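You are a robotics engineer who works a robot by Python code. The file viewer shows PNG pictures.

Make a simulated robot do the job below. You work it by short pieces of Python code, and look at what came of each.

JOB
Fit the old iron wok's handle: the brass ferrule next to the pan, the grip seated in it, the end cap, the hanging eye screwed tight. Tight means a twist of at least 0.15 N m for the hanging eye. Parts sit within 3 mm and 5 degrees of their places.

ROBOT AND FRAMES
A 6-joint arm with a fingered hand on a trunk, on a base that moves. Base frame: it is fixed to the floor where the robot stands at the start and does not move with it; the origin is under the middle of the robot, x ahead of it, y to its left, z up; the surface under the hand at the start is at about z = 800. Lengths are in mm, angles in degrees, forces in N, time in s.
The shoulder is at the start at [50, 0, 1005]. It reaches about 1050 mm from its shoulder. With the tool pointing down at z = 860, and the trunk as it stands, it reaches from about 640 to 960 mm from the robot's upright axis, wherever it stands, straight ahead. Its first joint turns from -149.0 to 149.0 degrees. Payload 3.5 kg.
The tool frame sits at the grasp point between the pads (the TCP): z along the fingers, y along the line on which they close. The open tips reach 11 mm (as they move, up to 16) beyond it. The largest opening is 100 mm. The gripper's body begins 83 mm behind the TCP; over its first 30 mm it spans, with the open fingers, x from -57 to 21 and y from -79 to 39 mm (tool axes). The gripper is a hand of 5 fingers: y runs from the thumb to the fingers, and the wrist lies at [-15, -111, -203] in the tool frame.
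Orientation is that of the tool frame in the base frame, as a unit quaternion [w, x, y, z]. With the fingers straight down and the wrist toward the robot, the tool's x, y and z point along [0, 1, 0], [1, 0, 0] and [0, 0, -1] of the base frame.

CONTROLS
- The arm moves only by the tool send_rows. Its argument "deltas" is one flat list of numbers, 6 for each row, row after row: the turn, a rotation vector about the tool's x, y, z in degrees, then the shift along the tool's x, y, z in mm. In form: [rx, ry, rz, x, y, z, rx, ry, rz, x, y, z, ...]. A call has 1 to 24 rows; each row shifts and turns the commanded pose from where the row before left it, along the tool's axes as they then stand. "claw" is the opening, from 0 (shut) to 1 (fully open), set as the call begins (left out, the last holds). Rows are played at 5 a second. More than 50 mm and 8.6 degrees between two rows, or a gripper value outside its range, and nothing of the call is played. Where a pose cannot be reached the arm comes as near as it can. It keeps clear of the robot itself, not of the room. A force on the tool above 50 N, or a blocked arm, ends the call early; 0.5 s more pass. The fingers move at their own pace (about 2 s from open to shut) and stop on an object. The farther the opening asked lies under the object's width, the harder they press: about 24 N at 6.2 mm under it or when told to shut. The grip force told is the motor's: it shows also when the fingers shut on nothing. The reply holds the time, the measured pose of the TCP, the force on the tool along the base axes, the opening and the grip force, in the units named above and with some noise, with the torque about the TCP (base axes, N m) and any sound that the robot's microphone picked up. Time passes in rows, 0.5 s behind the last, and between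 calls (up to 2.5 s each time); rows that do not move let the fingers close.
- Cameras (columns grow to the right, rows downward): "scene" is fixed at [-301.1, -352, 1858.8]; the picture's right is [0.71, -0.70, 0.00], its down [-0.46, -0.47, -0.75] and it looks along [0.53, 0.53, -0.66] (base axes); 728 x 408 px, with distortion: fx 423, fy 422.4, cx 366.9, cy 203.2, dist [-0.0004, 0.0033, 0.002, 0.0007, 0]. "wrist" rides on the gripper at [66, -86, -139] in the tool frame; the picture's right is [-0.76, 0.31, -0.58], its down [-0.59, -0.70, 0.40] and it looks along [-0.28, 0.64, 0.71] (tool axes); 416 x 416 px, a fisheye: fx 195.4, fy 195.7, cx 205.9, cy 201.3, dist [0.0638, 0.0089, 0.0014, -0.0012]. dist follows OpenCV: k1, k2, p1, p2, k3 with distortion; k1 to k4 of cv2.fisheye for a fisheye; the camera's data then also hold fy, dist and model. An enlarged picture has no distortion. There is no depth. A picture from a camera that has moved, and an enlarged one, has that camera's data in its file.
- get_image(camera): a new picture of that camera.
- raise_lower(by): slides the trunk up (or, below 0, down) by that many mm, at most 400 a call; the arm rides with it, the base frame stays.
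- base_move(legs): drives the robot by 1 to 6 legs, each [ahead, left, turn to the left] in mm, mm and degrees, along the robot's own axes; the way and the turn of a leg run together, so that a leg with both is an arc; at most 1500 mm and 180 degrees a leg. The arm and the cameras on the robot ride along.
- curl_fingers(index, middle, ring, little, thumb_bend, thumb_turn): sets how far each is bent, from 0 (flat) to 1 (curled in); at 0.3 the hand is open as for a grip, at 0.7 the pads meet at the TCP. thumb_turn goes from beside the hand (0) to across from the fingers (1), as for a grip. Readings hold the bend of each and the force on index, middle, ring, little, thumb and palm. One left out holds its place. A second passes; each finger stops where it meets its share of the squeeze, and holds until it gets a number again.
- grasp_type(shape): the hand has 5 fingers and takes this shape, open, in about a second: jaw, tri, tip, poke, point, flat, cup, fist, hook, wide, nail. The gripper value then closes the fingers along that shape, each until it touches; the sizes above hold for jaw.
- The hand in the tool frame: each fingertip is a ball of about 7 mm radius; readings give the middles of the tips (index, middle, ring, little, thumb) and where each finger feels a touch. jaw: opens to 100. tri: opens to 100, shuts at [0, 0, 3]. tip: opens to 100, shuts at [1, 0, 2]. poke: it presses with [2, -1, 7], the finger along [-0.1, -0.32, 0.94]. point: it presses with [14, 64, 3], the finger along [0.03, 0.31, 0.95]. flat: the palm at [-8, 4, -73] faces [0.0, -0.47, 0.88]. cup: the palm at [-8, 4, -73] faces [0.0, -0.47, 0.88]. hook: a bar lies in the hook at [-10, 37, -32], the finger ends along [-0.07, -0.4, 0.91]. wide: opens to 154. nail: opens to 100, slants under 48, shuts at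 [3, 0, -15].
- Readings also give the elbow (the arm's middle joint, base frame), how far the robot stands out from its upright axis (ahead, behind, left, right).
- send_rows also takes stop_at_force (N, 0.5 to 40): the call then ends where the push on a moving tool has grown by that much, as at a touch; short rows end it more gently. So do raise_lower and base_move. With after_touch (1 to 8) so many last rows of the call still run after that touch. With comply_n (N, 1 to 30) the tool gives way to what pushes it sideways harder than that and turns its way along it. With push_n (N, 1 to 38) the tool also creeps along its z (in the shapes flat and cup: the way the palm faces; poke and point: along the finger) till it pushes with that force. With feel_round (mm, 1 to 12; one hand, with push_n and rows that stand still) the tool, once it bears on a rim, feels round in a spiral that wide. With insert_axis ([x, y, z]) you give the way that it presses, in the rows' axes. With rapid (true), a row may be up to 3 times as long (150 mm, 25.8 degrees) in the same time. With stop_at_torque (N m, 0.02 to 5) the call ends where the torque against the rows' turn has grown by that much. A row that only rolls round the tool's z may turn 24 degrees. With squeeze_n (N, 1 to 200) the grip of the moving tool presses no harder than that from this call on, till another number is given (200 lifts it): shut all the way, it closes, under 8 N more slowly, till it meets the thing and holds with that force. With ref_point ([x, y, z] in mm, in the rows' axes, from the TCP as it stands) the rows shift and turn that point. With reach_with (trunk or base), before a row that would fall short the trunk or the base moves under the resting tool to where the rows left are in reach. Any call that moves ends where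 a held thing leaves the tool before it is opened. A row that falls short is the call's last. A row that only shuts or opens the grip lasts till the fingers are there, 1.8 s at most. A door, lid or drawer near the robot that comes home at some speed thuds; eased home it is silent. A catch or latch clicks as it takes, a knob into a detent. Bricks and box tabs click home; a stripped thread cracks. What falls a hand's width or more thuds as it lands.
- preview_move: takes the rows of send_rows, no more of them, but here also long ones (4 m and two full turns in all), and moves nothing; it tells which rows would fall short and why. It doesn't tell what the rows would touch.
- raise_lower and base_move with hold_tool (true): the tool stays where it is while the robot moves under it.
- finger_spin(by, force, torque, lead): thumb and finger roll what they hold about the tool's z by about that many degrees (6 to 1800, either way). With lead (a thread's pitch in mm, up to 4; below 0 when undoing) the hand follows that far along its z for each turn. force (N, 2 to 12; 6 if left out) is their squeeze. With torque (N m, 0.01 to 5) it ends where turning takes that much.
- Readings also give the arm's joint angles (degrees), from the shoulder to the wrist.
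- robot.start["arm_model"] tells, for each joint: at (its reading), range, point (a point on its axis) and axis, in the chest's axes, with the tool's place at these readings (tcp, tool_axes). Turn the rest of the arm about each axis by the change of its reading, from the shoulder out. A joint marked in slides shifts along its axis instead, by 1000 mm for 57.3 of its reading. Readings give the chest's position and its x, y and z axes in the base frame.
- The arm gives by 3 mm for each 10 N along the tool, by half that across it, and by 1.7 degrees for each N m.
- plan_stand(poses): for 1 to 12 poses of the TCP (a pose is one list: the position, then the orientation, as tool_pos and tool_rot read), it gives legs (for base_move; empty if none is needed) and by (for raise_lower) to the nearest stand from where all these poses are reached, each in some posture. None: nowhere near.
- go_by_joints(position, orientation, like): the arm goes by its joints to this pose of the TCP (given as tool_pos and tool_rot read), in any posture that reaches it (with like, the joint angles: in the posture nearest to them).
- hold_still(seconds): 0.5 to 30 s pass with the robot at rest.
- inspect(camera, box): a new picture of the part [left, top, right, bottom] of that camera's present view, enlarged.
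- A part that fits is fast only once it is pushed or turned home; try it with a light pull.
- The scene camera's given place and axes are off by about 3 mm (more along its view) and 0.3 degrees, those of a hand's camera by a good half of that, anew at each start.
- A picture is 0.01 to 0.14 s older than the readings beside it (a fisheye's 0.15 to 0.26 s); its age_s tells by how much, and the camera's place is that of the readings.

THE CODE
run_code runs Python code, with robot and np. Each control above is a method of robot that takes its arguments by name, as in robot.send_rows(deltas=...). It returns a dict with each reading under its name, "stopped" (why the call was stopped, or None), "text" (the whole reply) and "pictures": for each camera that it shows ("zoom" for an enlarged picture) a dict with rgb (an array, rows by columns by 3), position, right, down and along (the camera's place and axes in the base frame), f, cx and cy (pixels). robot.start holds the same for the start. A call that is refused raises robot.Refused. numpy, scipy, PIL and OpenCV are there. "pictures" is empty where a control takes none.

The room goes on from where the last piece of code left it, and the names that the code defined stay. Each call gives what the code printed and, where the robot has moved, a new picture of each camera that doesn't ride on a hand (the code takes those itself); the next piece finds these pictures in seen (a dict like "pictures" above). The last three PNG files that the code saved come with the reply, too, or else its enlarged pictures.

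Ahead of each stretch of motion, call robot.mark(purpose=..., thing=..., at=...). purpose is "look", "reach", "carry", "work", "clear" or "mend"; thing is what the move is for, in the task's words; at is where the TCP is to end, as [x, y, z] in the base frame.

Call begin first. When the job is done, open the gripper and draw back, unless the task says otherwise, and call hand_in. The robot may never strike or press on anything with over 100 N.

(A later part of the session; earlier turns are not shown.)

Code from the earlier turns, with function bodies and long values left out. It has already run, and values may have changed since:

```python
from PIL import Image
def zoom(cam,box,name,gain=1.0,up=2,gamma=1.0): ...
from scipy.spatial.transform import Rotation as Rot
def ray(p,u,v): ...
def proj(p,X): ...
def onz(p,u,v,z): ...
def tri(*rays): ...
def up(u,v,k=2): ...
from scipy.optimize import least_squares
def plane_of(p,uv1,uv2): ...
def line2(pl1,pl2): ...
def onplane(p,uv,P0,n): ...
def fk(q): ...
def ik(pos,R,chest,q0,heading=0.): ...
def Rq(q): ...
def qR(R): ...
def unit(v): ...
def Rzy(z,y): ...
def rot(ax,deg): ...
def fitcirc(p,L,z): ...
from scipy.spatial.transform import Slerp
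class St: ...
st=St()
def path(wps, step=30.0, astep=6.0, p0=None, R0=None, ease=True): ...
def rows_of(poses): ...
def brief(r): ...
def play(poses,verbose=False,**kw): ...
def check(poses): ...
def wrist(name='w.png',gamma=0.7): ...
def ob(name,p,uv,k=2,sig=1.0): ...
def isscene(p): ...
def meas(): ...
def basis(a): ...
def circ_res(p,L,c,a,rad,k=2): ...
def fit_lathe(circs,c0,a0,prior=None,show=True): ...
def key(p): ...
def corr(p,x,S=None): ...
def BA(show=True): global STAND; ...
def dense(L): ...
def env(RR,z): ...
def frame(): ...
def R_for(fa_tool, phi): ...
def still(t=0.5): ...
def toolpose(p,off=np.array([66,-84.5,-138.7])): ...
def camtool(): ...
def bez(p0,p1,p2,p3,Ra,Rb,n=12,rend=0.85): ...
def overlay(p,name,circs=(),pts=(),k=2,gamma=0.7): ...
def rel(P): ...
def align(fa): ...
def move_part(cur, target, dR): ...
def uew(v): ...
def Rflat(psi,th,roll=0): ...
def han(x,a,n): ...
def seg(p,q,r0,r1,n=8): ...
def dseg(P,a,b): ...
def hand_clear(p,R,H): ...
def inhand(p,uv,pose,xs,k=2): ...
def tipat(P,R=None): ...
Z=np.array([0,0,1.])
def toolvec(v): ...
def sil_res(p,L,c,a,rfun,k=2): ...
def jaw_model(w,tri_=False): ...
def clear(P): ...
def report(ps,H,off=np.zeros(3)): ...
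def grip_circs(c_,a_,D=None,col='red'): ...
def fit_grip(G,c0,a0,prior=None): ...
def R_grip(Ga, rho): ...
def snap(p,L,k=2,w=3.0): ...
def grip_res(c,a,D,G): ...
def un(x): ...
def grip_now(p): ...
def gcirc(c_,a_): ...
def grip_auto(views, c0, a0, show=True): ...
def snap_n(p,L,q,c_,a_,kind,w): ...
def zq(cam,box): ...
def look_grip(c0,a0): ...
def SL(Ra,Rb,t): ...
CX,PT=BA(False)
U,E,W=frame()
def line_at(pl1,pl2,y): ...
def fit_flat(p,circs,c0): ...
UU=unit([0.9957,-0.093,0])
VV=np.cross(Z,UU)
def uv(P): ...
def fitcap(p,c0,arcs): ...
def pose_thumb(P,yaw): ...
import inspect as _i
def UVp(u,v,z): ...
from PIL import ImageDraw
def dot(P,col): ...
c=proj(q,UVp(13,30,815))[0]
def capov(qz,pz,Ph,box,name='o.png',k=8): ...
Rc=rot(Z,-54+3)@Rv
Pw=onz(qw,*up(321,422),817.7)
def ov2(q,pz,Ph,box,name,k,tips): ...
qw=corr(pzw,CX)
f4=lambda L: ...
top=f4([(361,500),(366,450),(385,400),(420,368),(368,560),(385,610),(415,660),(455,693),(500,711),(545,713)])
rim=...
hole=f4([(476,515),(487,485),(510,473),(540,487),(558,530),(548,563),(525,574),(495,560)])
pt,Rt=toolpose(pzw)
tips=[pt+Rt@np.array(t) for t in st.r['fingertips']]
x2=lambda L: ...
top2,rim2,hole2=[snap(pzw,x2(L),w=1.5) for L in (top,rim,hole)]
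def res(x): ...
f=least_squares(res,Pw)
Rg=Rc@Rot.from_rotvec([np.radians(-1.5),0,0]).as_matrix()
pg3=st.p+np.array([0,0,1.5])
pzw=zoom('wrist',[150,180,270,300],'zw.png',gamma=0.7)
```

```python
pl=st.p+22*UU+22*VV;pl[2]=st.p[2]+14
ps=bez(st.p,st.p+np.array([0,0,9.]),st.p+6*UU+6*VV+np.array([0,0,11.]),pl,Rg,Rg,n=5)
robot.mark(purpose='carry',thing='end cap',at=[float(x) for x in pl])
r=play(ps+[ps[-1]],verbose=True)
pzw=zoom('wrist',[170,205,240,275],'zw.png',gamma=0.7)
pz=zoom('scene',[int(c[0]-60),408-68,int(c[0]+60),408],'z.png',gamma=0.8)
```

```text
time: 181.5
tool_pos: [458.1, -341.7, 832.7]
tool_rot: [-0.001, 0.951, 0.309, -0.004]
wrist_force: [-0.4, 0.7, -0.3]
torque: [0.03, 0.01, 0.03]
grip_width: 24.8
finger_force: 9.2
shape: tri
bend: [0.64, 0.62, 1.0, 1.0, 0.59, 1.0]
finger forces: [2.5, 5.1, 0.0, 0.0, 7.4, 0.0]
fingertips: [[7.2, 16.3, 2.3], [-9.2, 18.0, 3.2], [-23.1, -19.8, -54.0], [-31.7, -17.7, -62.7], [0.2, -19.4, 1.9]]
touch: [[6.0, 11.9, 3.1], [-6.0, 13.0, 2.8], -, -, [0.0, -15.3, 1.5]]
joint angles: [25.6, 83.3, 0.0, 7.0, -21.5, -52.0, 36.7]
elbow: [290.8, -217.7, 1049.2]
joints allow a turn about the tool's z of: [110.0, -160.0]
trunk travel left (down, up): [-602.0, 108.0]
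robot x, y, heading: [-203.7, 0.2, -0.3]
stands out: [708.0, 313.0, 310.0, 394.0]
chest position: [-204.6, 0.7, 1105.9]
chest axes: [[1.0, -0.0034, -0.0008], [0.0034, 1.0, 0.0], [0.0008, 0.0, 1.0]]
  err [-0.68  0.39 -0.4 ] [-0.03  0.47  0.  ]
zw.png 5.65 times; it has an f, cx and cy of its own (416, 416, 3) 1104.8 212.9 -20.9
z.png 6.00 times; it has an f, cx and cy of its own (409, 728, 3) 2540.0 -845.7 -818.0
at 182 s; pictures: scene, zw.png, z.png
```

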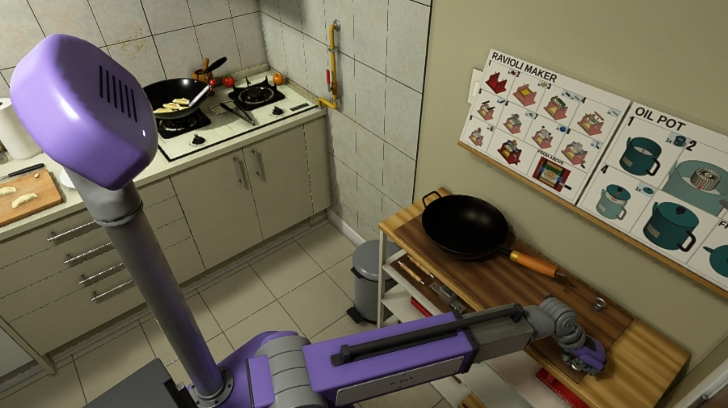

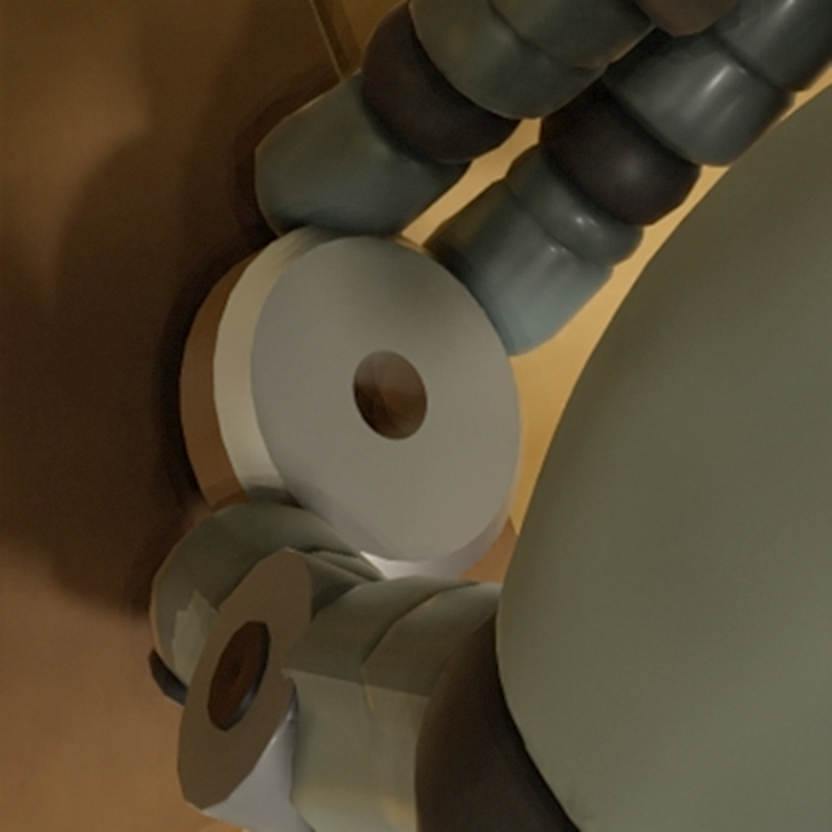

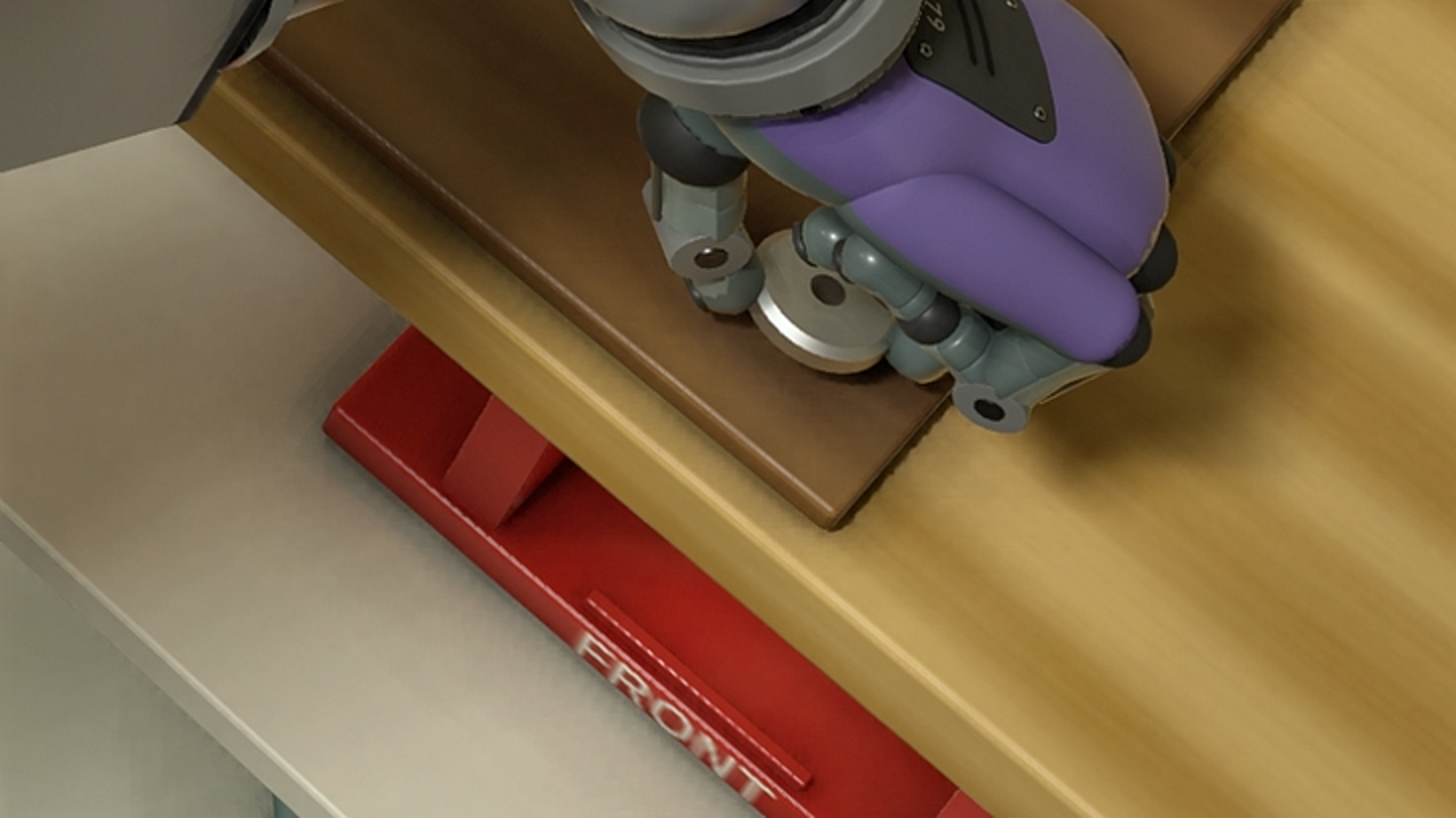

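```python
pzw1=pzw
top=[(251,362),(258,310),(285,265),(330,240),(380,237),(430,258),(480,308),(258,420),(280,470),(310,505),(380,555),(430,560),(480,535)]
rim=[(213,385),(218,330),(240,278),(275,242),(222,445),(240,480),(518,400),(520,460),(505,520),(475,562)]
hole=[(353,385),(360,360),(380,350),(405,358),(424,385),(425,418),(402,439),(370,426)]
bot=[(180,390),(186,340),(208,292),(188,450),(205,495)]
def capfit(p,top,rim,hole,bot=None,c0=None,a0=None,w=2.0):
    pt,Rt=toolpose(p)
    c0=pt+Rt@(np.array([0,0,-2.]) if c0 is None else c0);a0=Rt@(np.array([0,0,1.]) if a0 is None else a0)
    circs=[(p,snap(p,top,w=w),0,12.9),(p,snap(p,rim,w=w),2.1,15),(p,snap(p,hole,w=w),0,3.55)]
    if bot: circs.append((p,snap(p,bot,w=w),7.2,15))
    c_,a_=fit_lathe(circs,c0,a0)
    return Rt.T@(c_-pt),Rt.T@a_
ct,at=capfit(pzw1,top,rim,hole,bot);print('tool',ct,at.round(3))
pzw=zoom('wrist',[170,205,240,275],'zw.png',gamma=0.7)
ct2,at2=capfit(pzw,top,rim,hole,bot,w=3);print('tool',ct2,at2.round(3))
pt,Rt=toolpose(pzw)
overlay(pzw,'o1.png',circs=[(pt+Rt@(ct2+s*at2),Rt@at2,r_,col) for s,r_,col in((0,12.9,'red'),(2.1,15,'lime'),(7.2,15,'cyan'),(0,3.55,'red'))])
for tch in ([6.0,11.9,3.1],[-6.0,13.0,2.8],[0,-15.3,1.5]): print((np.array(tch)-ct2)@at2)
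```

```text
fit [ 458.58 -339.93  835.05] [ 0.    0.02 -1.  ] rms 0.7973077712581105
tool [ 0.12 -0.17 -0.49] [ 0.02 -0.02  1.  ]
zw.png 5.65 times; it has an f, cx and cy of its own (416, 416, 3) 1104.8 212.9 -20.9
fit [ 458.6  -339.81  835.21] [-0.    0.03 -1.  ] rms 1.0851594530320408
tool [ 0.21 -0.25 -0.64] [ 0.02 -0.02  1.  ]
3.5948599043514555
3.066656085103086
2.4466195117416984
at 182 s; pictures: zw.png, o1.png
```

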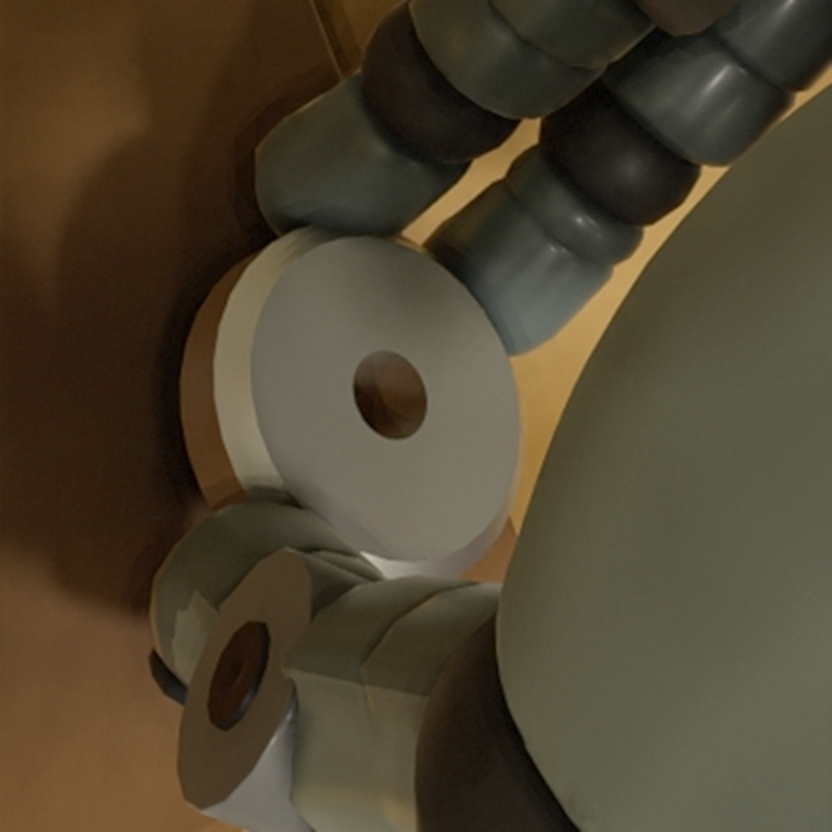

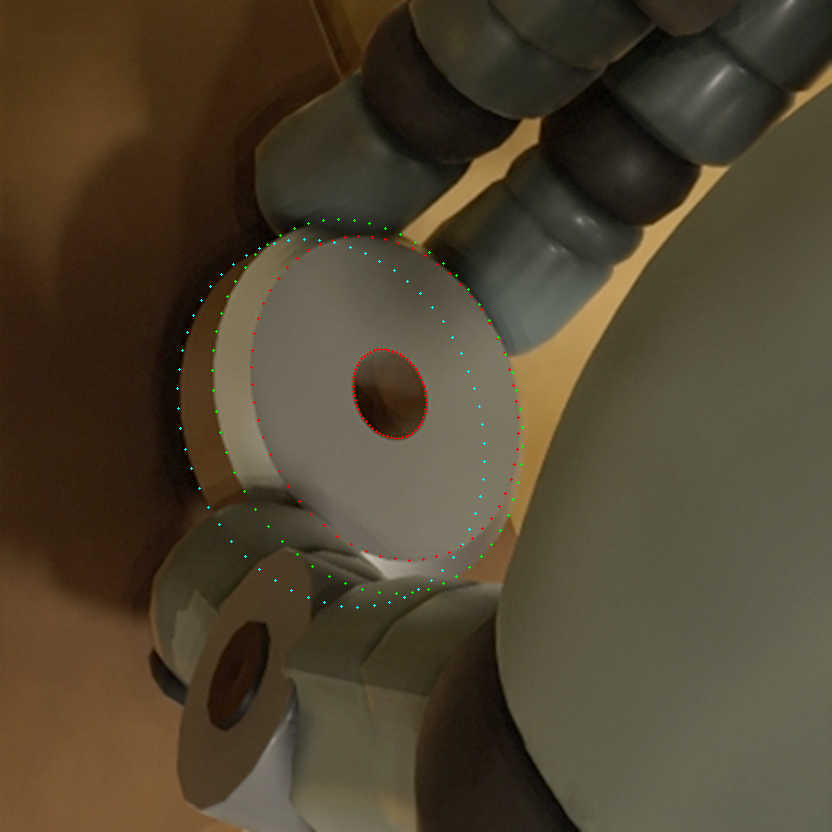

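```python
ct=(ct+ct2)/2;at=unit(at+at2);print(ct,at)
Rk=R_for(at,60)
cb=ct+8*at
pk=PT['tip2']-10*U-Rk@cb
print(pk,np.round(Rk,2),np.degrees(Rot.from_matrix(Rk@st.R.T).magnitude()))
ps=bez(st.p,st.p+np.array([25,10,55.]),pk-60*U+np.array([-10,0,-10.]),pk,st.R,Rk,n=16,rend=0.85)
# ease in time
def bez2(p0,p1,p2,p3,Ra,Rb,n,r0=0.0,r1=0.9):
    sl=Slerp([0,1],Rot.from_matrix([Ra,Rb]));out=[]
    for s in np.arange(1,n+1)/n:
        t=0.35*s+0.65*(3*s*s-2*s**3)
        out.append(((1-t)**3*p0+3*t*(1-t)**2*p1+3*t*t*(1-t)*p2+t**3*p3,sl(np.clip((t-r0)/(r1-r0),0,1)).as_matrix()))
    return out
ps=bez2(st.p,st.p+np.array([25,10,55.]),pk-60*U+np.array([-10,0,-10.]),pk,st.R,Rk,n=16,r1=0.95)
Q=check(ps);print(Q[-1]);report(ps,jaw_model(25,True))
R_=np.array(rows_of(ps)).reshape(-1,6);print(np.linalg.norm(R_[:,:3],axis=1).max(),np.linalg.norm(R_[:,3:],axis=1).max())
print(robot.preview_move(deltas=rows_of(ps))['text'])
```

```text
[ 0.16 -0.21 -0.57] [ 0.02 -0.02  1.  ]
[ 590.68 -217.6   952.36] [[ 0.52  0.85  0.09]
 [ 0.24 -0.25  0.94]
 [ 0.82 -0.47 -0.33]] 72.6605678417734
Traceback (most recent call last):
  File "code12", line 39, in check
    q,e=ik(p,R,ch,q,hd);Q.append(q)
        ~~^^^^^^^^^^^^^
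  File "code8", line 31, in ik
    f=least_squares(res,np.array(q0,float)[idx]);q=np.zeros(7);q[idx]=f.x
  File "code8", line 29, in res
    q=np.zeros(7);q[idx]=x;p,Rr,_=fk(q)
                                  ~~^^^
  File "code8", line 17, in fk
    dq=q[i]-at[i]
            ~~^^^
IndexError: index 3 is out of bounds for axis 0 with size 3
at 182 s; pictures: none, as the robot has not moved
```

```python
cax=at.copy()
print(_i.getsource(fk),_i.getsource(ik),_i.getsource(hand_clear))
am=robot.start['arm_model'];print(type(am), am if not isinstance(am,dict) else list(am.keys()))
print(am)
```

```text
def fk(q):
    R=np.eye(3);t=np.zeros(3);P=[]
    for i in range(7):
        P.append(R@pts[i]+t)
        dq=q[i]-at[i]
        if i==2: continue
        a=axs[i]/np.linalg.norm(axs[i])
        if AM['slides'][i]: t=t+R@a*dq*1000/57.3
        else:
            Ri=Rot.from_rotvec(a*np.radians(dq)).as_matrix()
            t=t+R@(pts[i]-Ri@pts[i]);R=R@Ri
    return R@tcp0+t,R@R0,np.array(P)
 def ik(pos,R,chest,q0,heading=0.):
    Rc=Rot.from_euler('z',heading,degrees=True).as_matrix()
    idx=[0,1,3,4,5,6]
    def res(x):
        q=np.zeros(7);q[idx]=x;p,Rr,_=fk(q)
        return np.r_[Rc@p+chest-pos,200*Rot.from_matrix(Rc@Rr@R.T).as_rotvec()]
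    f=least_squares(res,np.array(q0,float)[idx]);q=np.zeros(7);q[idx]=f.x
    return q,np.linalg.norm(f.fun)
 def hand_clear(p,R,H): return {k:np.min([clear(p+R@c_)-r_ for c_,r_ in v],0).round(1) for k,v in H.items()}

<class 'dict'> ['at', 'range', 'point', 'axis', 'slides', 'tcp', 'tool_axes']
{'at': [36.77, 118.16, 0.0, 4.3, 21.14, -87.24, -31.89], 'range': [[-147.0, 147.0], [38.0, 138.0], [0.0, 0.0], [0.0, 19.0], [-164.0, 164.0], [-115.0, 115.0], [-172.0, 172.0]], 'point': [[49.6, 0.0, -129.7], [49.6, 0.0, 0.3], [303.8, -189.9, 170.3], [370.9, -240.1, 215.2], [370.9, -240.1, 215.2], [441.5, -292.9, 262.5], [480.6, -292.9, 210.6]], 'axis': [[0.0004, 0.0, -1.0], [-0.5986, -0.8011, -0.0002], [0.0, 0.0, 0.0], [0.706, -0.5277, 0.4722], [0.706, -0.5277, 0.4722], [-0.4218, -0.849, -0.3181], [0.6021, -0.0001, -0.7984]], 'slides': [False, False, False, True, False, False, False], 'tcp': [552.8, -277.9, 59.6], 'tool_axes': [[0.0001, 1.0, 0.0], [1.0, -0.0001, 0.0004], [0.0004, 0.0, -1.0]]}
at 182 s; pictures: none, as the robot has not moved
```

```python
at=np.array(am['at'],float)
Q=check(ps);print(Q[-1]);report(ps,jaw_model(25,True))
R_=np.array(rows_of(ps)).reshape(-1,6);print(np.linalg.norm(R_[:,:3],axis=1).max(),np.linalg.norm(R_[:,3:],axis=1).max())
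print(robot.preview_move(deltas=rows_of(ps))['text'])
for p_,R__ in ps: print((p_+R__@ct).round(0),uv(p_).round(0))
```

```text
16 rows; qmin [ 26.32  83.95   0.     7.03 -17.86 -77.85  15.82] qmax [ 32.41  90.24   0.    14.7   56.72 -52.21  34.42] ok True
[ 31.29  86.36   0.    14.62  56.7  -77.49  16.  ]
        ['wok', 'handle', 'mat', 'wall', 'ledge', 'eye', 'side']
 fingers [218.  14.  16. 128. 123.  97. 125.] [15 15  0 15 11 13  2]
   thumb [218.  13.  17. 180. 114. 155. 188.] [15 15  0 15 15 10  6]
    body [288.  76.  84. 132. 105.  99. 118.] [15 15  0 15 12 15  2]
   wrist [319. 147. 146. 207. 112. 207.  86.] [ 0 15  0 15 15 15 13]
     cam [265. 117. 157. 197.  84. 238. 173.] [ 0  0  0 15 15  0 12]
6.30962322001833 21.530055574765388
every row is in reach
fingertips at the last pose, as now bent (base frame): [[610.0, -216.0, 948.0], [602.0, -221.0, 933.0], [558.0, -268.0, 959.0], [555.0, -279.0, 953.0], [576.0, -210.0, 960.0]]
[ 461. -341.  839.] [32. 27.]
[ 465. -339.  846.] [36. 29.]
[ 471. -336.  855.] [41. 32.]
[ 479. -332.  866.] [49. 38.]
[ 489. -325.  879.] [58. 45.]
[ 501. -318.  892.] [70. 54.]
[ 514. -308.  905.] [82. 64.]
[ 528. -298.  917.] [95. 76.]
[ 542. -286.  928.] [107.  89.]
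[ 555. -274.  938.] [119. 103.]
[ 566. -262.  945.] [129. 116.]
[ 575. -250.  950.] [136. 128.]
[ 581. -239.  952.] [142. 139.]
[ 586. -230.  953.] [146. 149.]
[ 589. -223.  953.] [148. 157.]
[ 591. -218.  953.] [149. 162.]
at 182 s; pictures: scene
```

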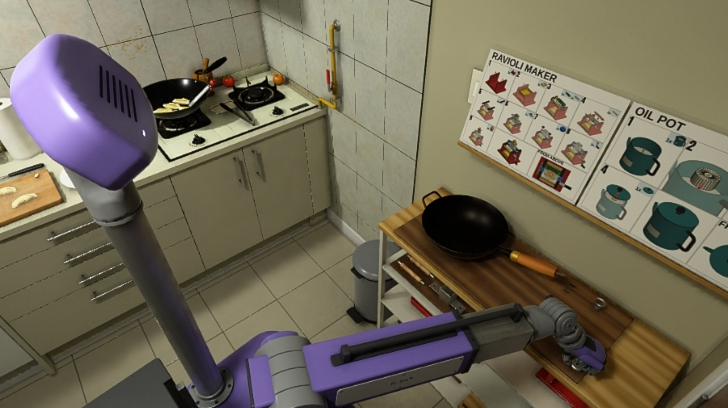

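```python
robot.mark(purpose='carry',thing='end cap',at=[float(x) for x in pk])
r=play(ps+[ps[-1]]*2,verbose=True)
pzw=zoom('wrist',[165,200,235,270],'zw.png',gamma=0.7)
sc=proj(corr(seen['scene'],CX),PT['tip2'])[0];print(sc)
pz=zoom('scene',[int(sc[0]-60),int(sc[1]-34),int(sc[0]+60),int(sc[1]+34)],'z.png',gamma=0.8)
pw=wrist('w.png')
```

```text
time: 185.2
tool_pos: [591.7, -216.4, 949.9]
tool_rot: [-0.483, 0.729, 0.372, 0.31]
wrist_force: [0.2, 0.5, -0.7]
mean force: [0.42, -0.28, -0.1]
torque: [0.02, 0.0, -0.02]
grip_width: 23.2
finger_force: 8.6
shape: tri
bend: [0.64, 0.62, 1.0, 1.0, 0.6, 1.0]
finger forces: [2.3, 5.1, 0.0, 0.0, 7.1, 0.0]
fingertips: [[9.2, 15.5, 3.5], [-9.5, 18.2, 3.6], [-22.6, -19.7, -54.8], [-31.7, -17.7, -62.7], [0.0, -19.3, 2.6]]
touch: [[6.1, 11.2, 4.6], [-7.1, 13.0, 3.5], -, -, [-0.7, -15.1, 3.1]]
joint angles: [31.1, 86.4, 0.0, 14.6, 56.0, -77.1, 16.3]
elbow: [385.4, -326.7, 1066.5]
joints allow a turn about the tool's z of: [60.0, -70.0]
trunk travel left (down, up): [-602.0, 108.0]
robot x, y, heading: [-203.7, 0.2, -0.3]
stands out: [841.0, 313.0, 310.0, 443.0]
chest position: [-204.3, 0.5, 1105.9]
chest axes: [[1.0, -0.0034, -0.001], [0.0034, 1.0, 0.0002], [0.001, -0.0002, 1.0]]
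  err [ 1.02  1.2  -2.46] [-0.45  0.41 -0.21]
zw.png 5.68 times; it has an f, cx and cy of its own (416, 416, 3) 1110.3 243.5 7.4
[563.38 275.14]
z.png 5.99 times; it has an f, cx and cy of its own (409, 728, 3) 2534.0 -808.7 -224.5
at 185 s; pictures: scene, zw.png, z.png, w.png
```

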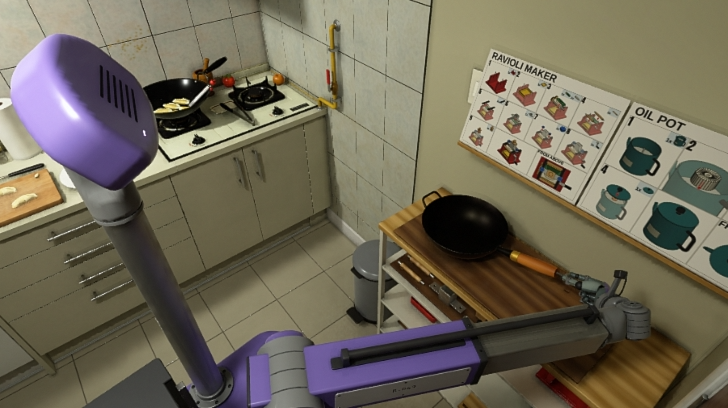

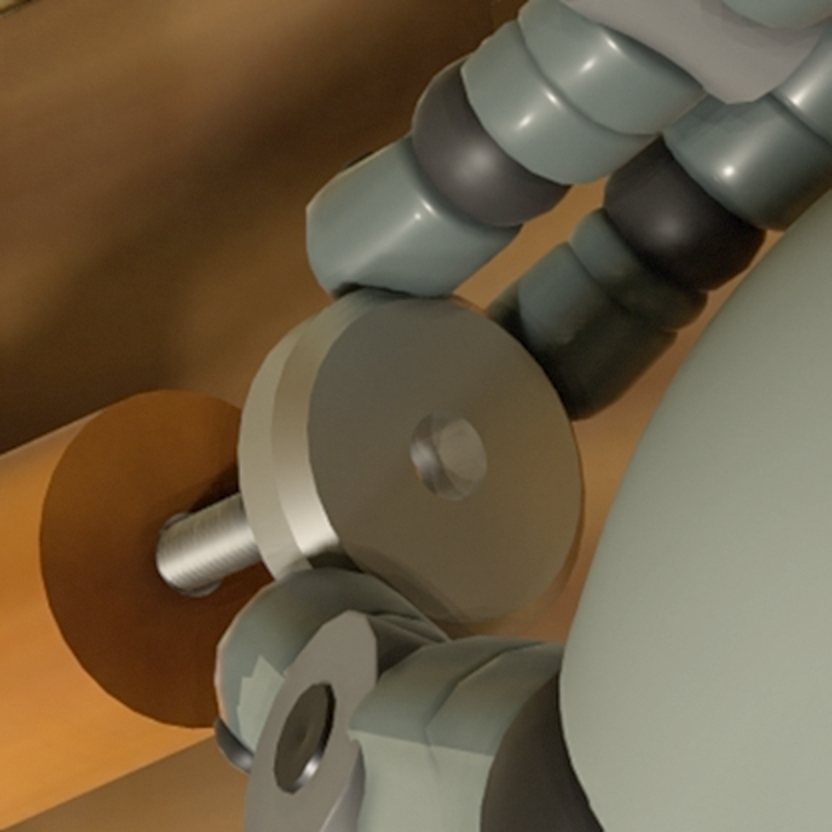

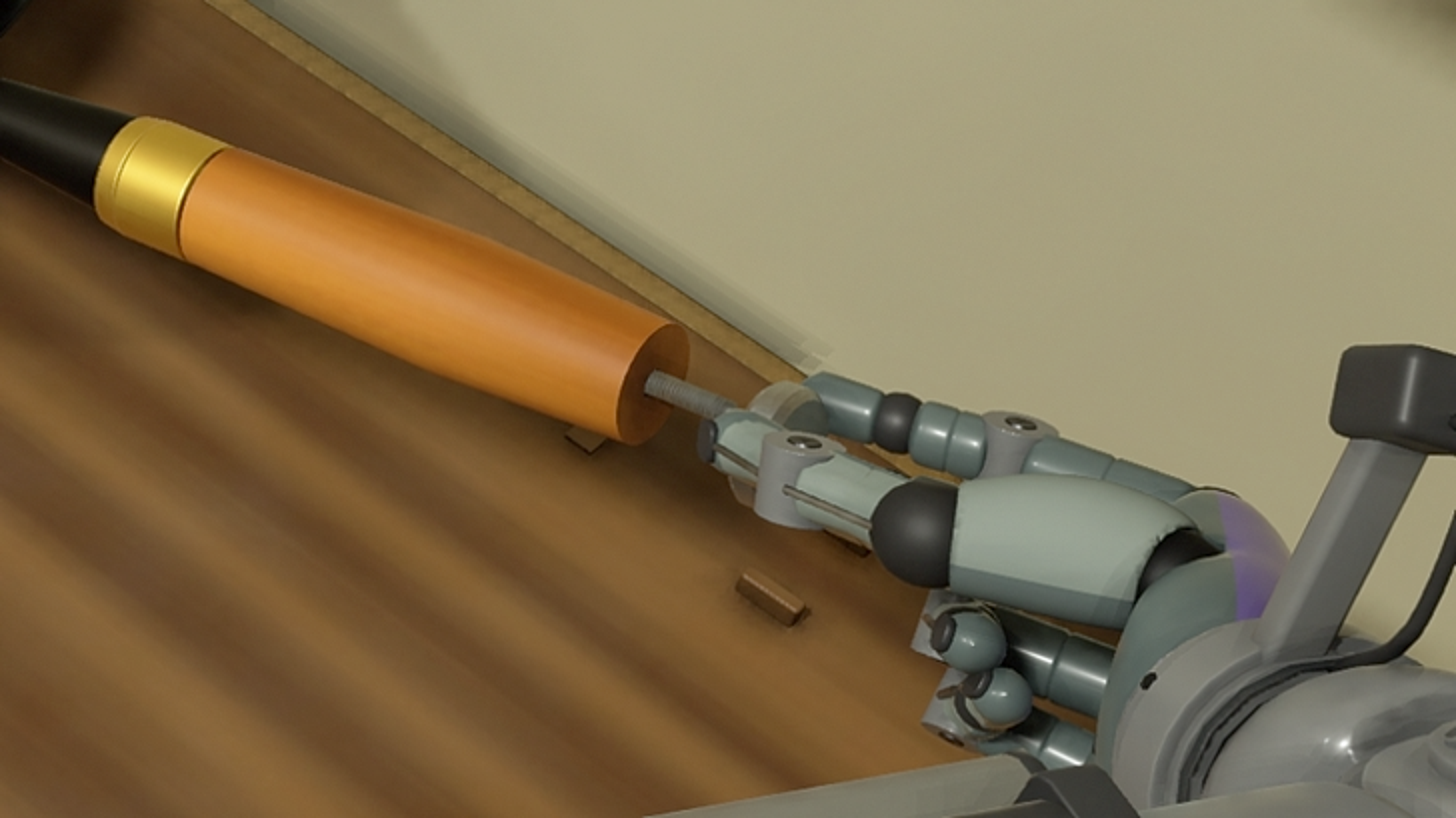

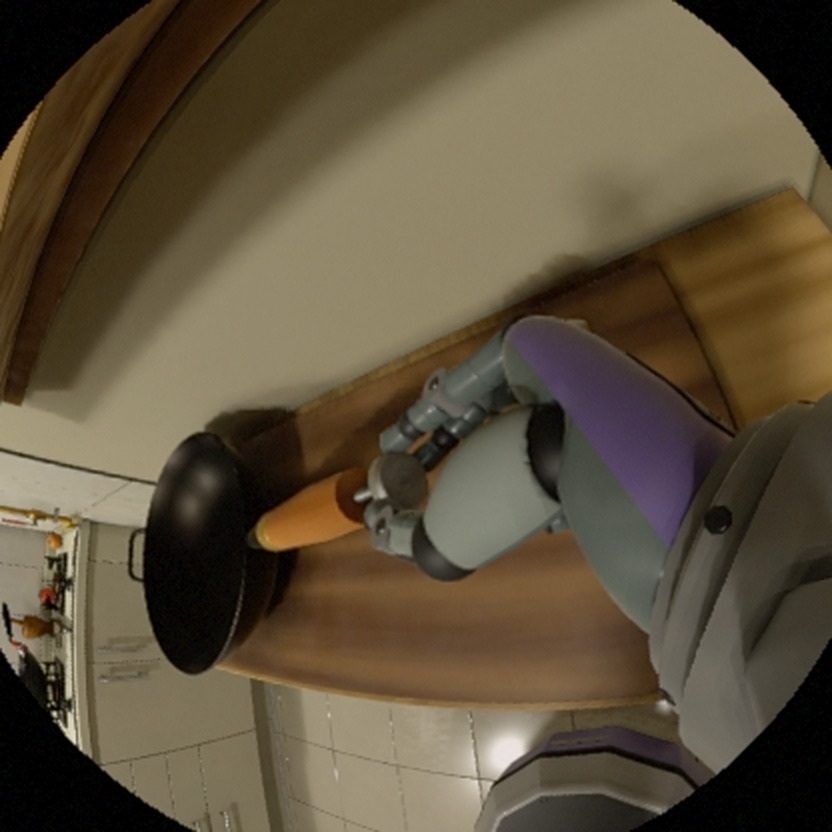

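```python
def crop(p,box,k,name,gamma=0.7,circs=(),lines=(),q=None):
    im=Image.fromarray(((p['rgb']/255.)**gamma*255).astype(np.uint8)).crop(box);im=im.resize((im.width*k,im.height*k),Image.BICUBIC)
    d=ImageDraw.Draw(im);q=corr(p,CX) if q is None else q
    def dot(P,col):
        for x,y in proj(q,np.atleast_2d(P)):
            X,Y=(x+0.5-box[0])*k-0.5,(y+0.5-box[1])*k-0.5;d.ellipse([X-1.2,Y-1.2,X+1.2,Y+1.2],fill=col)
    t=np.linspace(0,2*np.pi,61)
    for c_,a_,rad,col in circs:
        e1,e2=basis(a_);dot(c_+rad*(np.outer(np.cos(t),e1)+np.outer(np.sin(t),e2)),col)
    for A,B,col in lines: dot(A+np.linspace(0,1,25)[:,None]*(B-A),col)
    im.save(name)
def from_crop(L,box,k): return [(((x+0.5)/k+box[0])*2-0.5,((y+0.5)/k+box[1])*2-0.5) for x,y in L]
pzs5,pzw5=pz,pzw
bs=(295,150,445,275)
crop(pzs5,bs,8,'o1.png',gamma=0.6)
bw=(10,130,310,380)
crop(pzw5,bw,4,'o2.png',gamma=0.6)
```

```text
at 185 s; pictures: o1.png, o2.png
```

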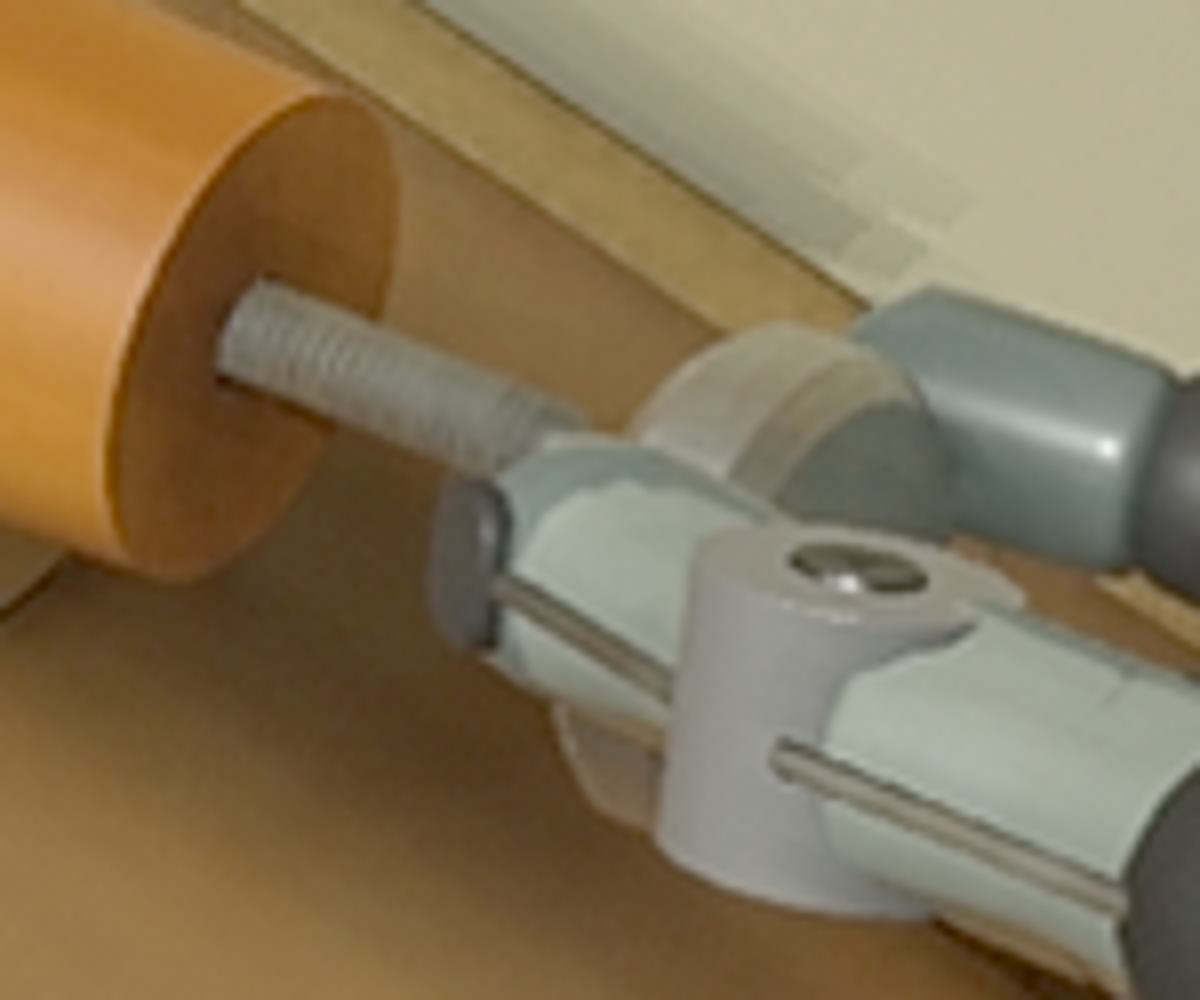

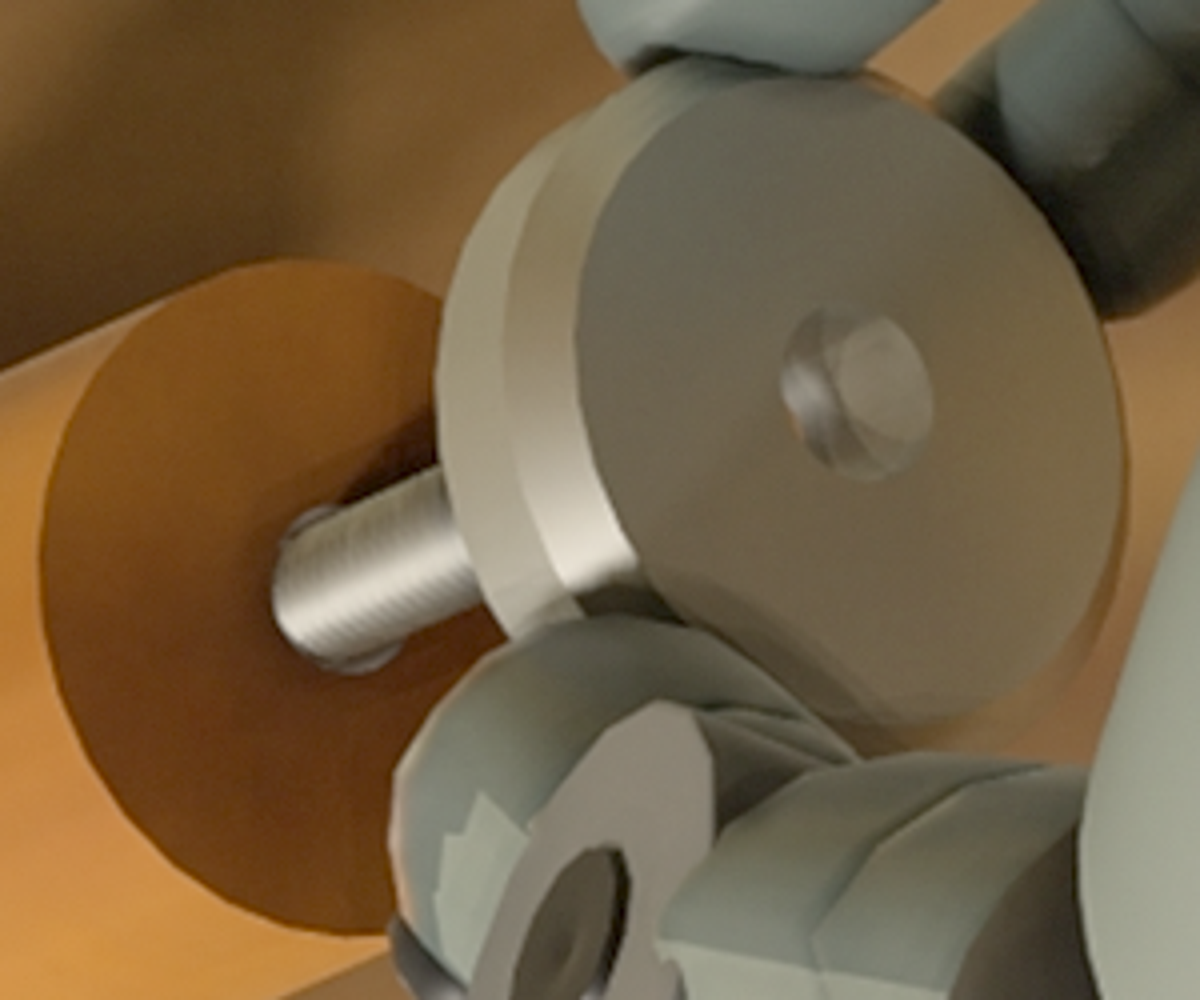

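```python
FW=lambda L,w=1.5:snap(pzw5,from_crop(L,bw,4),w=w)
FS=lambda L,w=1.0:snap(pzs5,from_crop(L,bs,8),w=w)
w_top=FW([(576,330),(583,250),(612,178),(660,125),(720,92),(583,420),(603,490),(635,555),(960,135),(1020,190),(1075,265),(1110,350),(1122,450),(1110,560),(1075,640),(1000,700)])
w_rim=FW([(503,340),(512,250),(545,170),(510,430),(530,510),(560,575)])
w_bot=FW([(437,390),(445,300),(470,225),(520,160),(445,480),(470,560),(500,625)])
w_hole=FW([(781,375),(795,325),(835,305),(885,315),(920,355),(933,410),(915,460),(870,480),(825,462),(795,425)])
w_grip=FW([(41,560),(52,470),(85,380),(140,315),(220,272),(310,258),(400,278),(55,680),(100,790),(170,875),(260,922),(350,935)])
w_rodA=FW([(345,507),(380,492),(420,475)]);w_rodB=FW([(405,632),(440,617),(470,605)])
w_rodbase=FW([(273,598),(280,562),(298,537),(283,630),(310,655)])
s_grip=FS([(330,92),(270,120),(215,175),(165,255),(128,340),(107,430),(110,510),(135,565),(175,582),(230,558),(290,492),(375,120),(397,180),(395,250),(385,305)])
s_rodA=FS([(280,283),(340,308),(430,345),(500,374),(560,400)]);s_rodB=FS([(235,380),(290,403),(350,428),(420,458)])
s_top=FS([(775,500),(800,462),(835,428),(880,403),(915,408),(940,440),(950,490)])
s_rim=FS([(730,470),(755,428),(790,388),(835,358)])
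s_bot=FS([(630,425),(660,385),(700,350),(745,328),(552,715),(562,760),(590,805)])
def line_res(q,L,A,a,rad,sgn):
    # silhouette of a cylinder
    out=[]
    for uv_ in L:
        o,d_=ray(q,*up(*uv_));n=unit(np.cross(d_,a));dist=(A-o)@n
        out.append((abs(dist)-rad)*q['f']/np.linalg.norm(A-o))
    return out
qs0,qw0=corr(pzs5,CX),corr(pzw5,CX)
pt,Rt=toolpose(pzw5);c0=pt+Rt@ct;G0=PT['tip2']+20.5*U
def model(x):
    qw_=dict(qw0);qw_['position']=qw0['position']+x[0:3]
    cc=c0+x[3:6];ca=unit(U+x[6]*E/100+x[7]*W/100);G=G0+x[8:11];Gr=G+x[11]*E+x[12]*W
    return qw_,cc,ca,G,Gr,x[13],x[14]
def resj(x,parts=False):
    qw_,cc,ca,G,Gr,rg,rr=model(x)
    P_=dict(wt=circ_res(qw_,w_top,cc,ca,12.9),wr=circ_res(qw_,w_rim,cc+2.1*ca,ca,15),wb=circ_res(qw_,w_bot,cc+7.2*ca,ca,15),wh=circ_res(qw_,w_hole,cc,ca,3.55),
      wg=circ_res(qw_,w_grip,Gr,U,rg),wrod=line_res(qw_,w_rodA+w_rodB,G-8*U,U,rr,1),
      sg=circ_res(qs0,s_grip,Gr,U,rg),srod=line_res(qs0,s_rodA+s_rodB,G-8*U,U,rr,1),st=circ_res(qs0,s_top,cc,ca,12.9),sr=circ_res(qs0,s_rim,cc+2.1*ca,ca,15),sb=circ_res(qs0,s_bot,cc+7.2*ca,ca,15))
    if parts: return P_
    return np.r_[np.concatenate([np.array(v)/(0.5 if k[0]=='w' else 0.3) for k,v in P_.items()]),x[0:3]/2,x[8:11]/1.0,x[11]/0.3,(x[12]+0.3)/0.3,(rr-3)/0.1]
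f=least_squares(resj,np.r_[np.zeros(13),15,3],loss='soft_l1',jac='3-point')
qw_,cc,ca,G,Gr,rg,rr=model(f.x)
print(f.x.round(2));print({k:round(float(np.sqrt(np.mean(np.square(v)))),2) for k,v in resj(f.x,True).items()})
print('cap bottom rel rod base',uew(cc+8*ca-G),'cap top',uew(cc-G),'axis',uew(ca).round(3))
J=f.jac;Cv=np.linalg.inv(J.T@J);A_=np.zeros((3,15));A_[:,3:6]=np.array([U,E,W]);A_[:,8:11]=-np.array([U,E,W]);print(np.sqrt(np.diag(A_@Cv@A_.T)))
print('cap in tool',Rt.T@(cc-f.x[:3]-pt),Rt.T@ca)
CI=[(cc,ca,12.9,'red'),(cc+2.1*ca,ca,15,'lime'),(cc+7.2*ca,ca,15,'cyan'),(cc,ca,3.55,'red'),(Gr,U,rg,'yellow'),(G,U,3,'blue'),(G-20.5*U,U,3,'blue')]
crop(pzs5,bs,8,'o1.png',0.6,CI);crop(pzw5,bw,4,'o2.png',0.6,CI,q=qw_)
```

```text
[-0.89 -1.23 -2.01 -0.77 -0.51 -2.84  0.33 -4.33 -0.43 -0.08 -0.04  0.27 -0.96 14.99  2.97]
{'wt': 0.75, 'wr': 0.55, 'wb': 0.34, 'wh': 0.74, 'wg': 0.81, 'wrod': 0.21, 'sg': 0.18, 'srod': 0.21, 'st': 0.28, 'sr': 0.34, 'sb': 0.98}
cap bottom rel rod base [-27.11  -0.11  -3.95] cap top [-35.1   -0.13  -3.61] axis [ 1.    0.   -0.04]
[0.12 0.12 0.22]
cap in tool [-0.27  0.1   0.41] [-0.01 -0.    1.  ]
at 185 s; pictures: o1.png, o2.png
```

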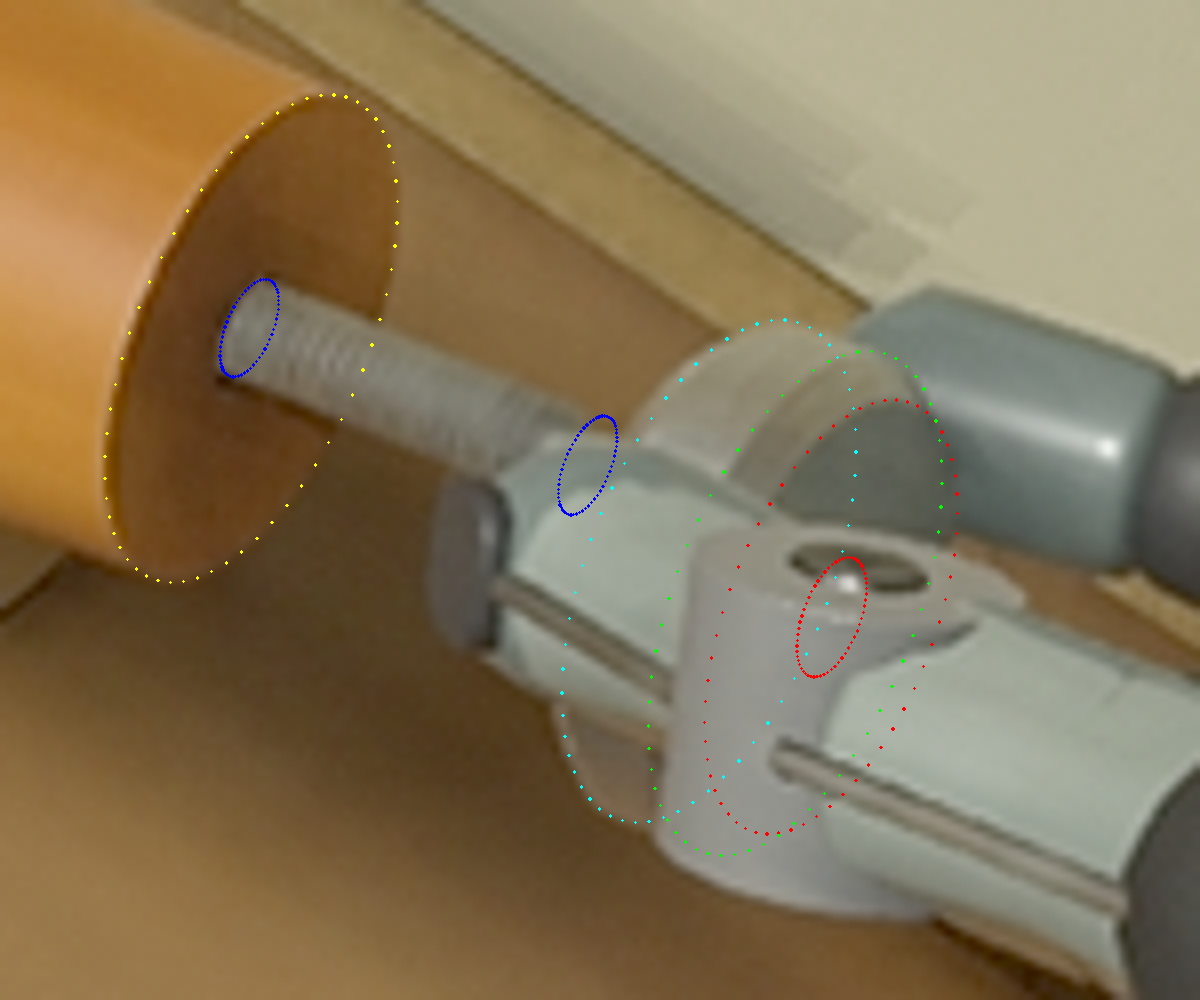

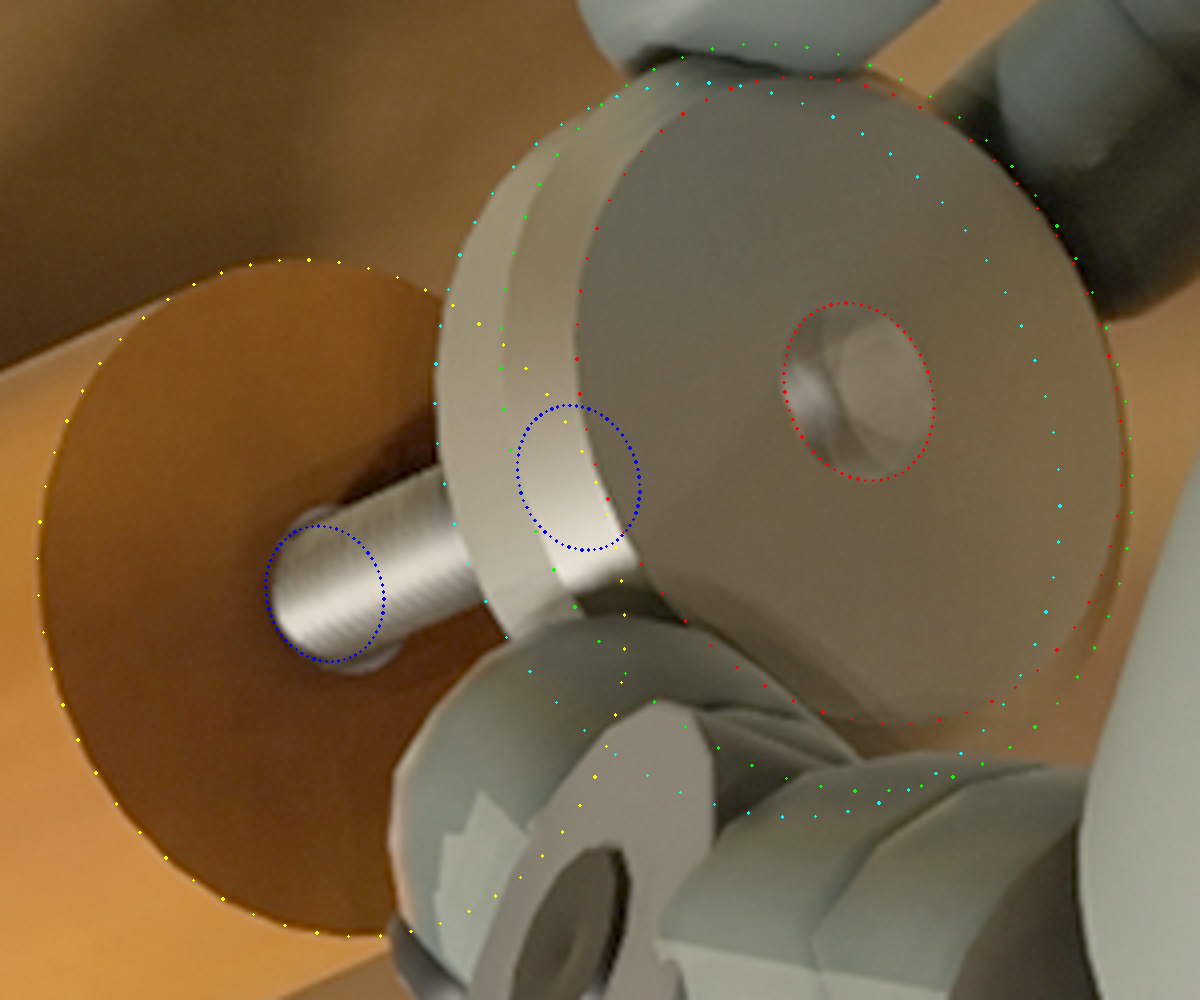

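```python
cur=cc+8*ca
dR=align(ca)
pn,Rn=move_part(cur,cur+4.3*U+0.1*E+3.8*W,dR)
print(pn-st.p)
mid=st.p+(pn-st.p)-2.5*U
robot.mark(purpose='carry',thing='end cap',at=[float(x) for x in pn])
r=play([(mid,SL(st.R,Rn,0.8)),(pn,Rn),(pn,Rn),(pn,Rn)],verbose=False,stop_at_force=3)
print(st.r['touch'])
pzw6=zoom('wrist',[165,200,235,270],'zw.png',gamma=0.7)
pzs6=zoom('scene',[int(sc[0]-60),int(sc[1]-34),int(sc[0]+60),int(sc[1]+34)],'z.png',gamma=0.8)
crop(pzs6,bs,8,'o1.png',gamma=0.6);crop(pzw6,bw,4,'o2.png',gamma=0.6)
```

```text
[0.59 5.05 1.94]
t 186.2 stop None pos [593.1, -211.7, 951.4] F [0.0, 0.4, -0.6] T [-0.03, 0.03, 0.0] w 23.2 ff [2.3, 5.2, 0.1, 0.0, 7.0, 0.0] q [31.1, 85.9, 0.0, 14.8, 58.4, -78.1, 16.7]
  err [ 1.83  0.85 -2.9 ] [-0.2   0.34  0.17]
[[5.7, 11.6, 3.3], [-7.1, 13.1, 4.2], None, None, [-1.0, -15.3, 3.0]]
zw.png 5.68 times; it has an f, cx and cy of its own (416, 416, 3) 1110.3 243.5 7.4
z.png 5.99 times; it has an f, cx and cy of its own (409, 728, 3) 2534.0 -808.7 -224.5
at 186 s; pictures: scene, z.png, o1.png, o2.png
```

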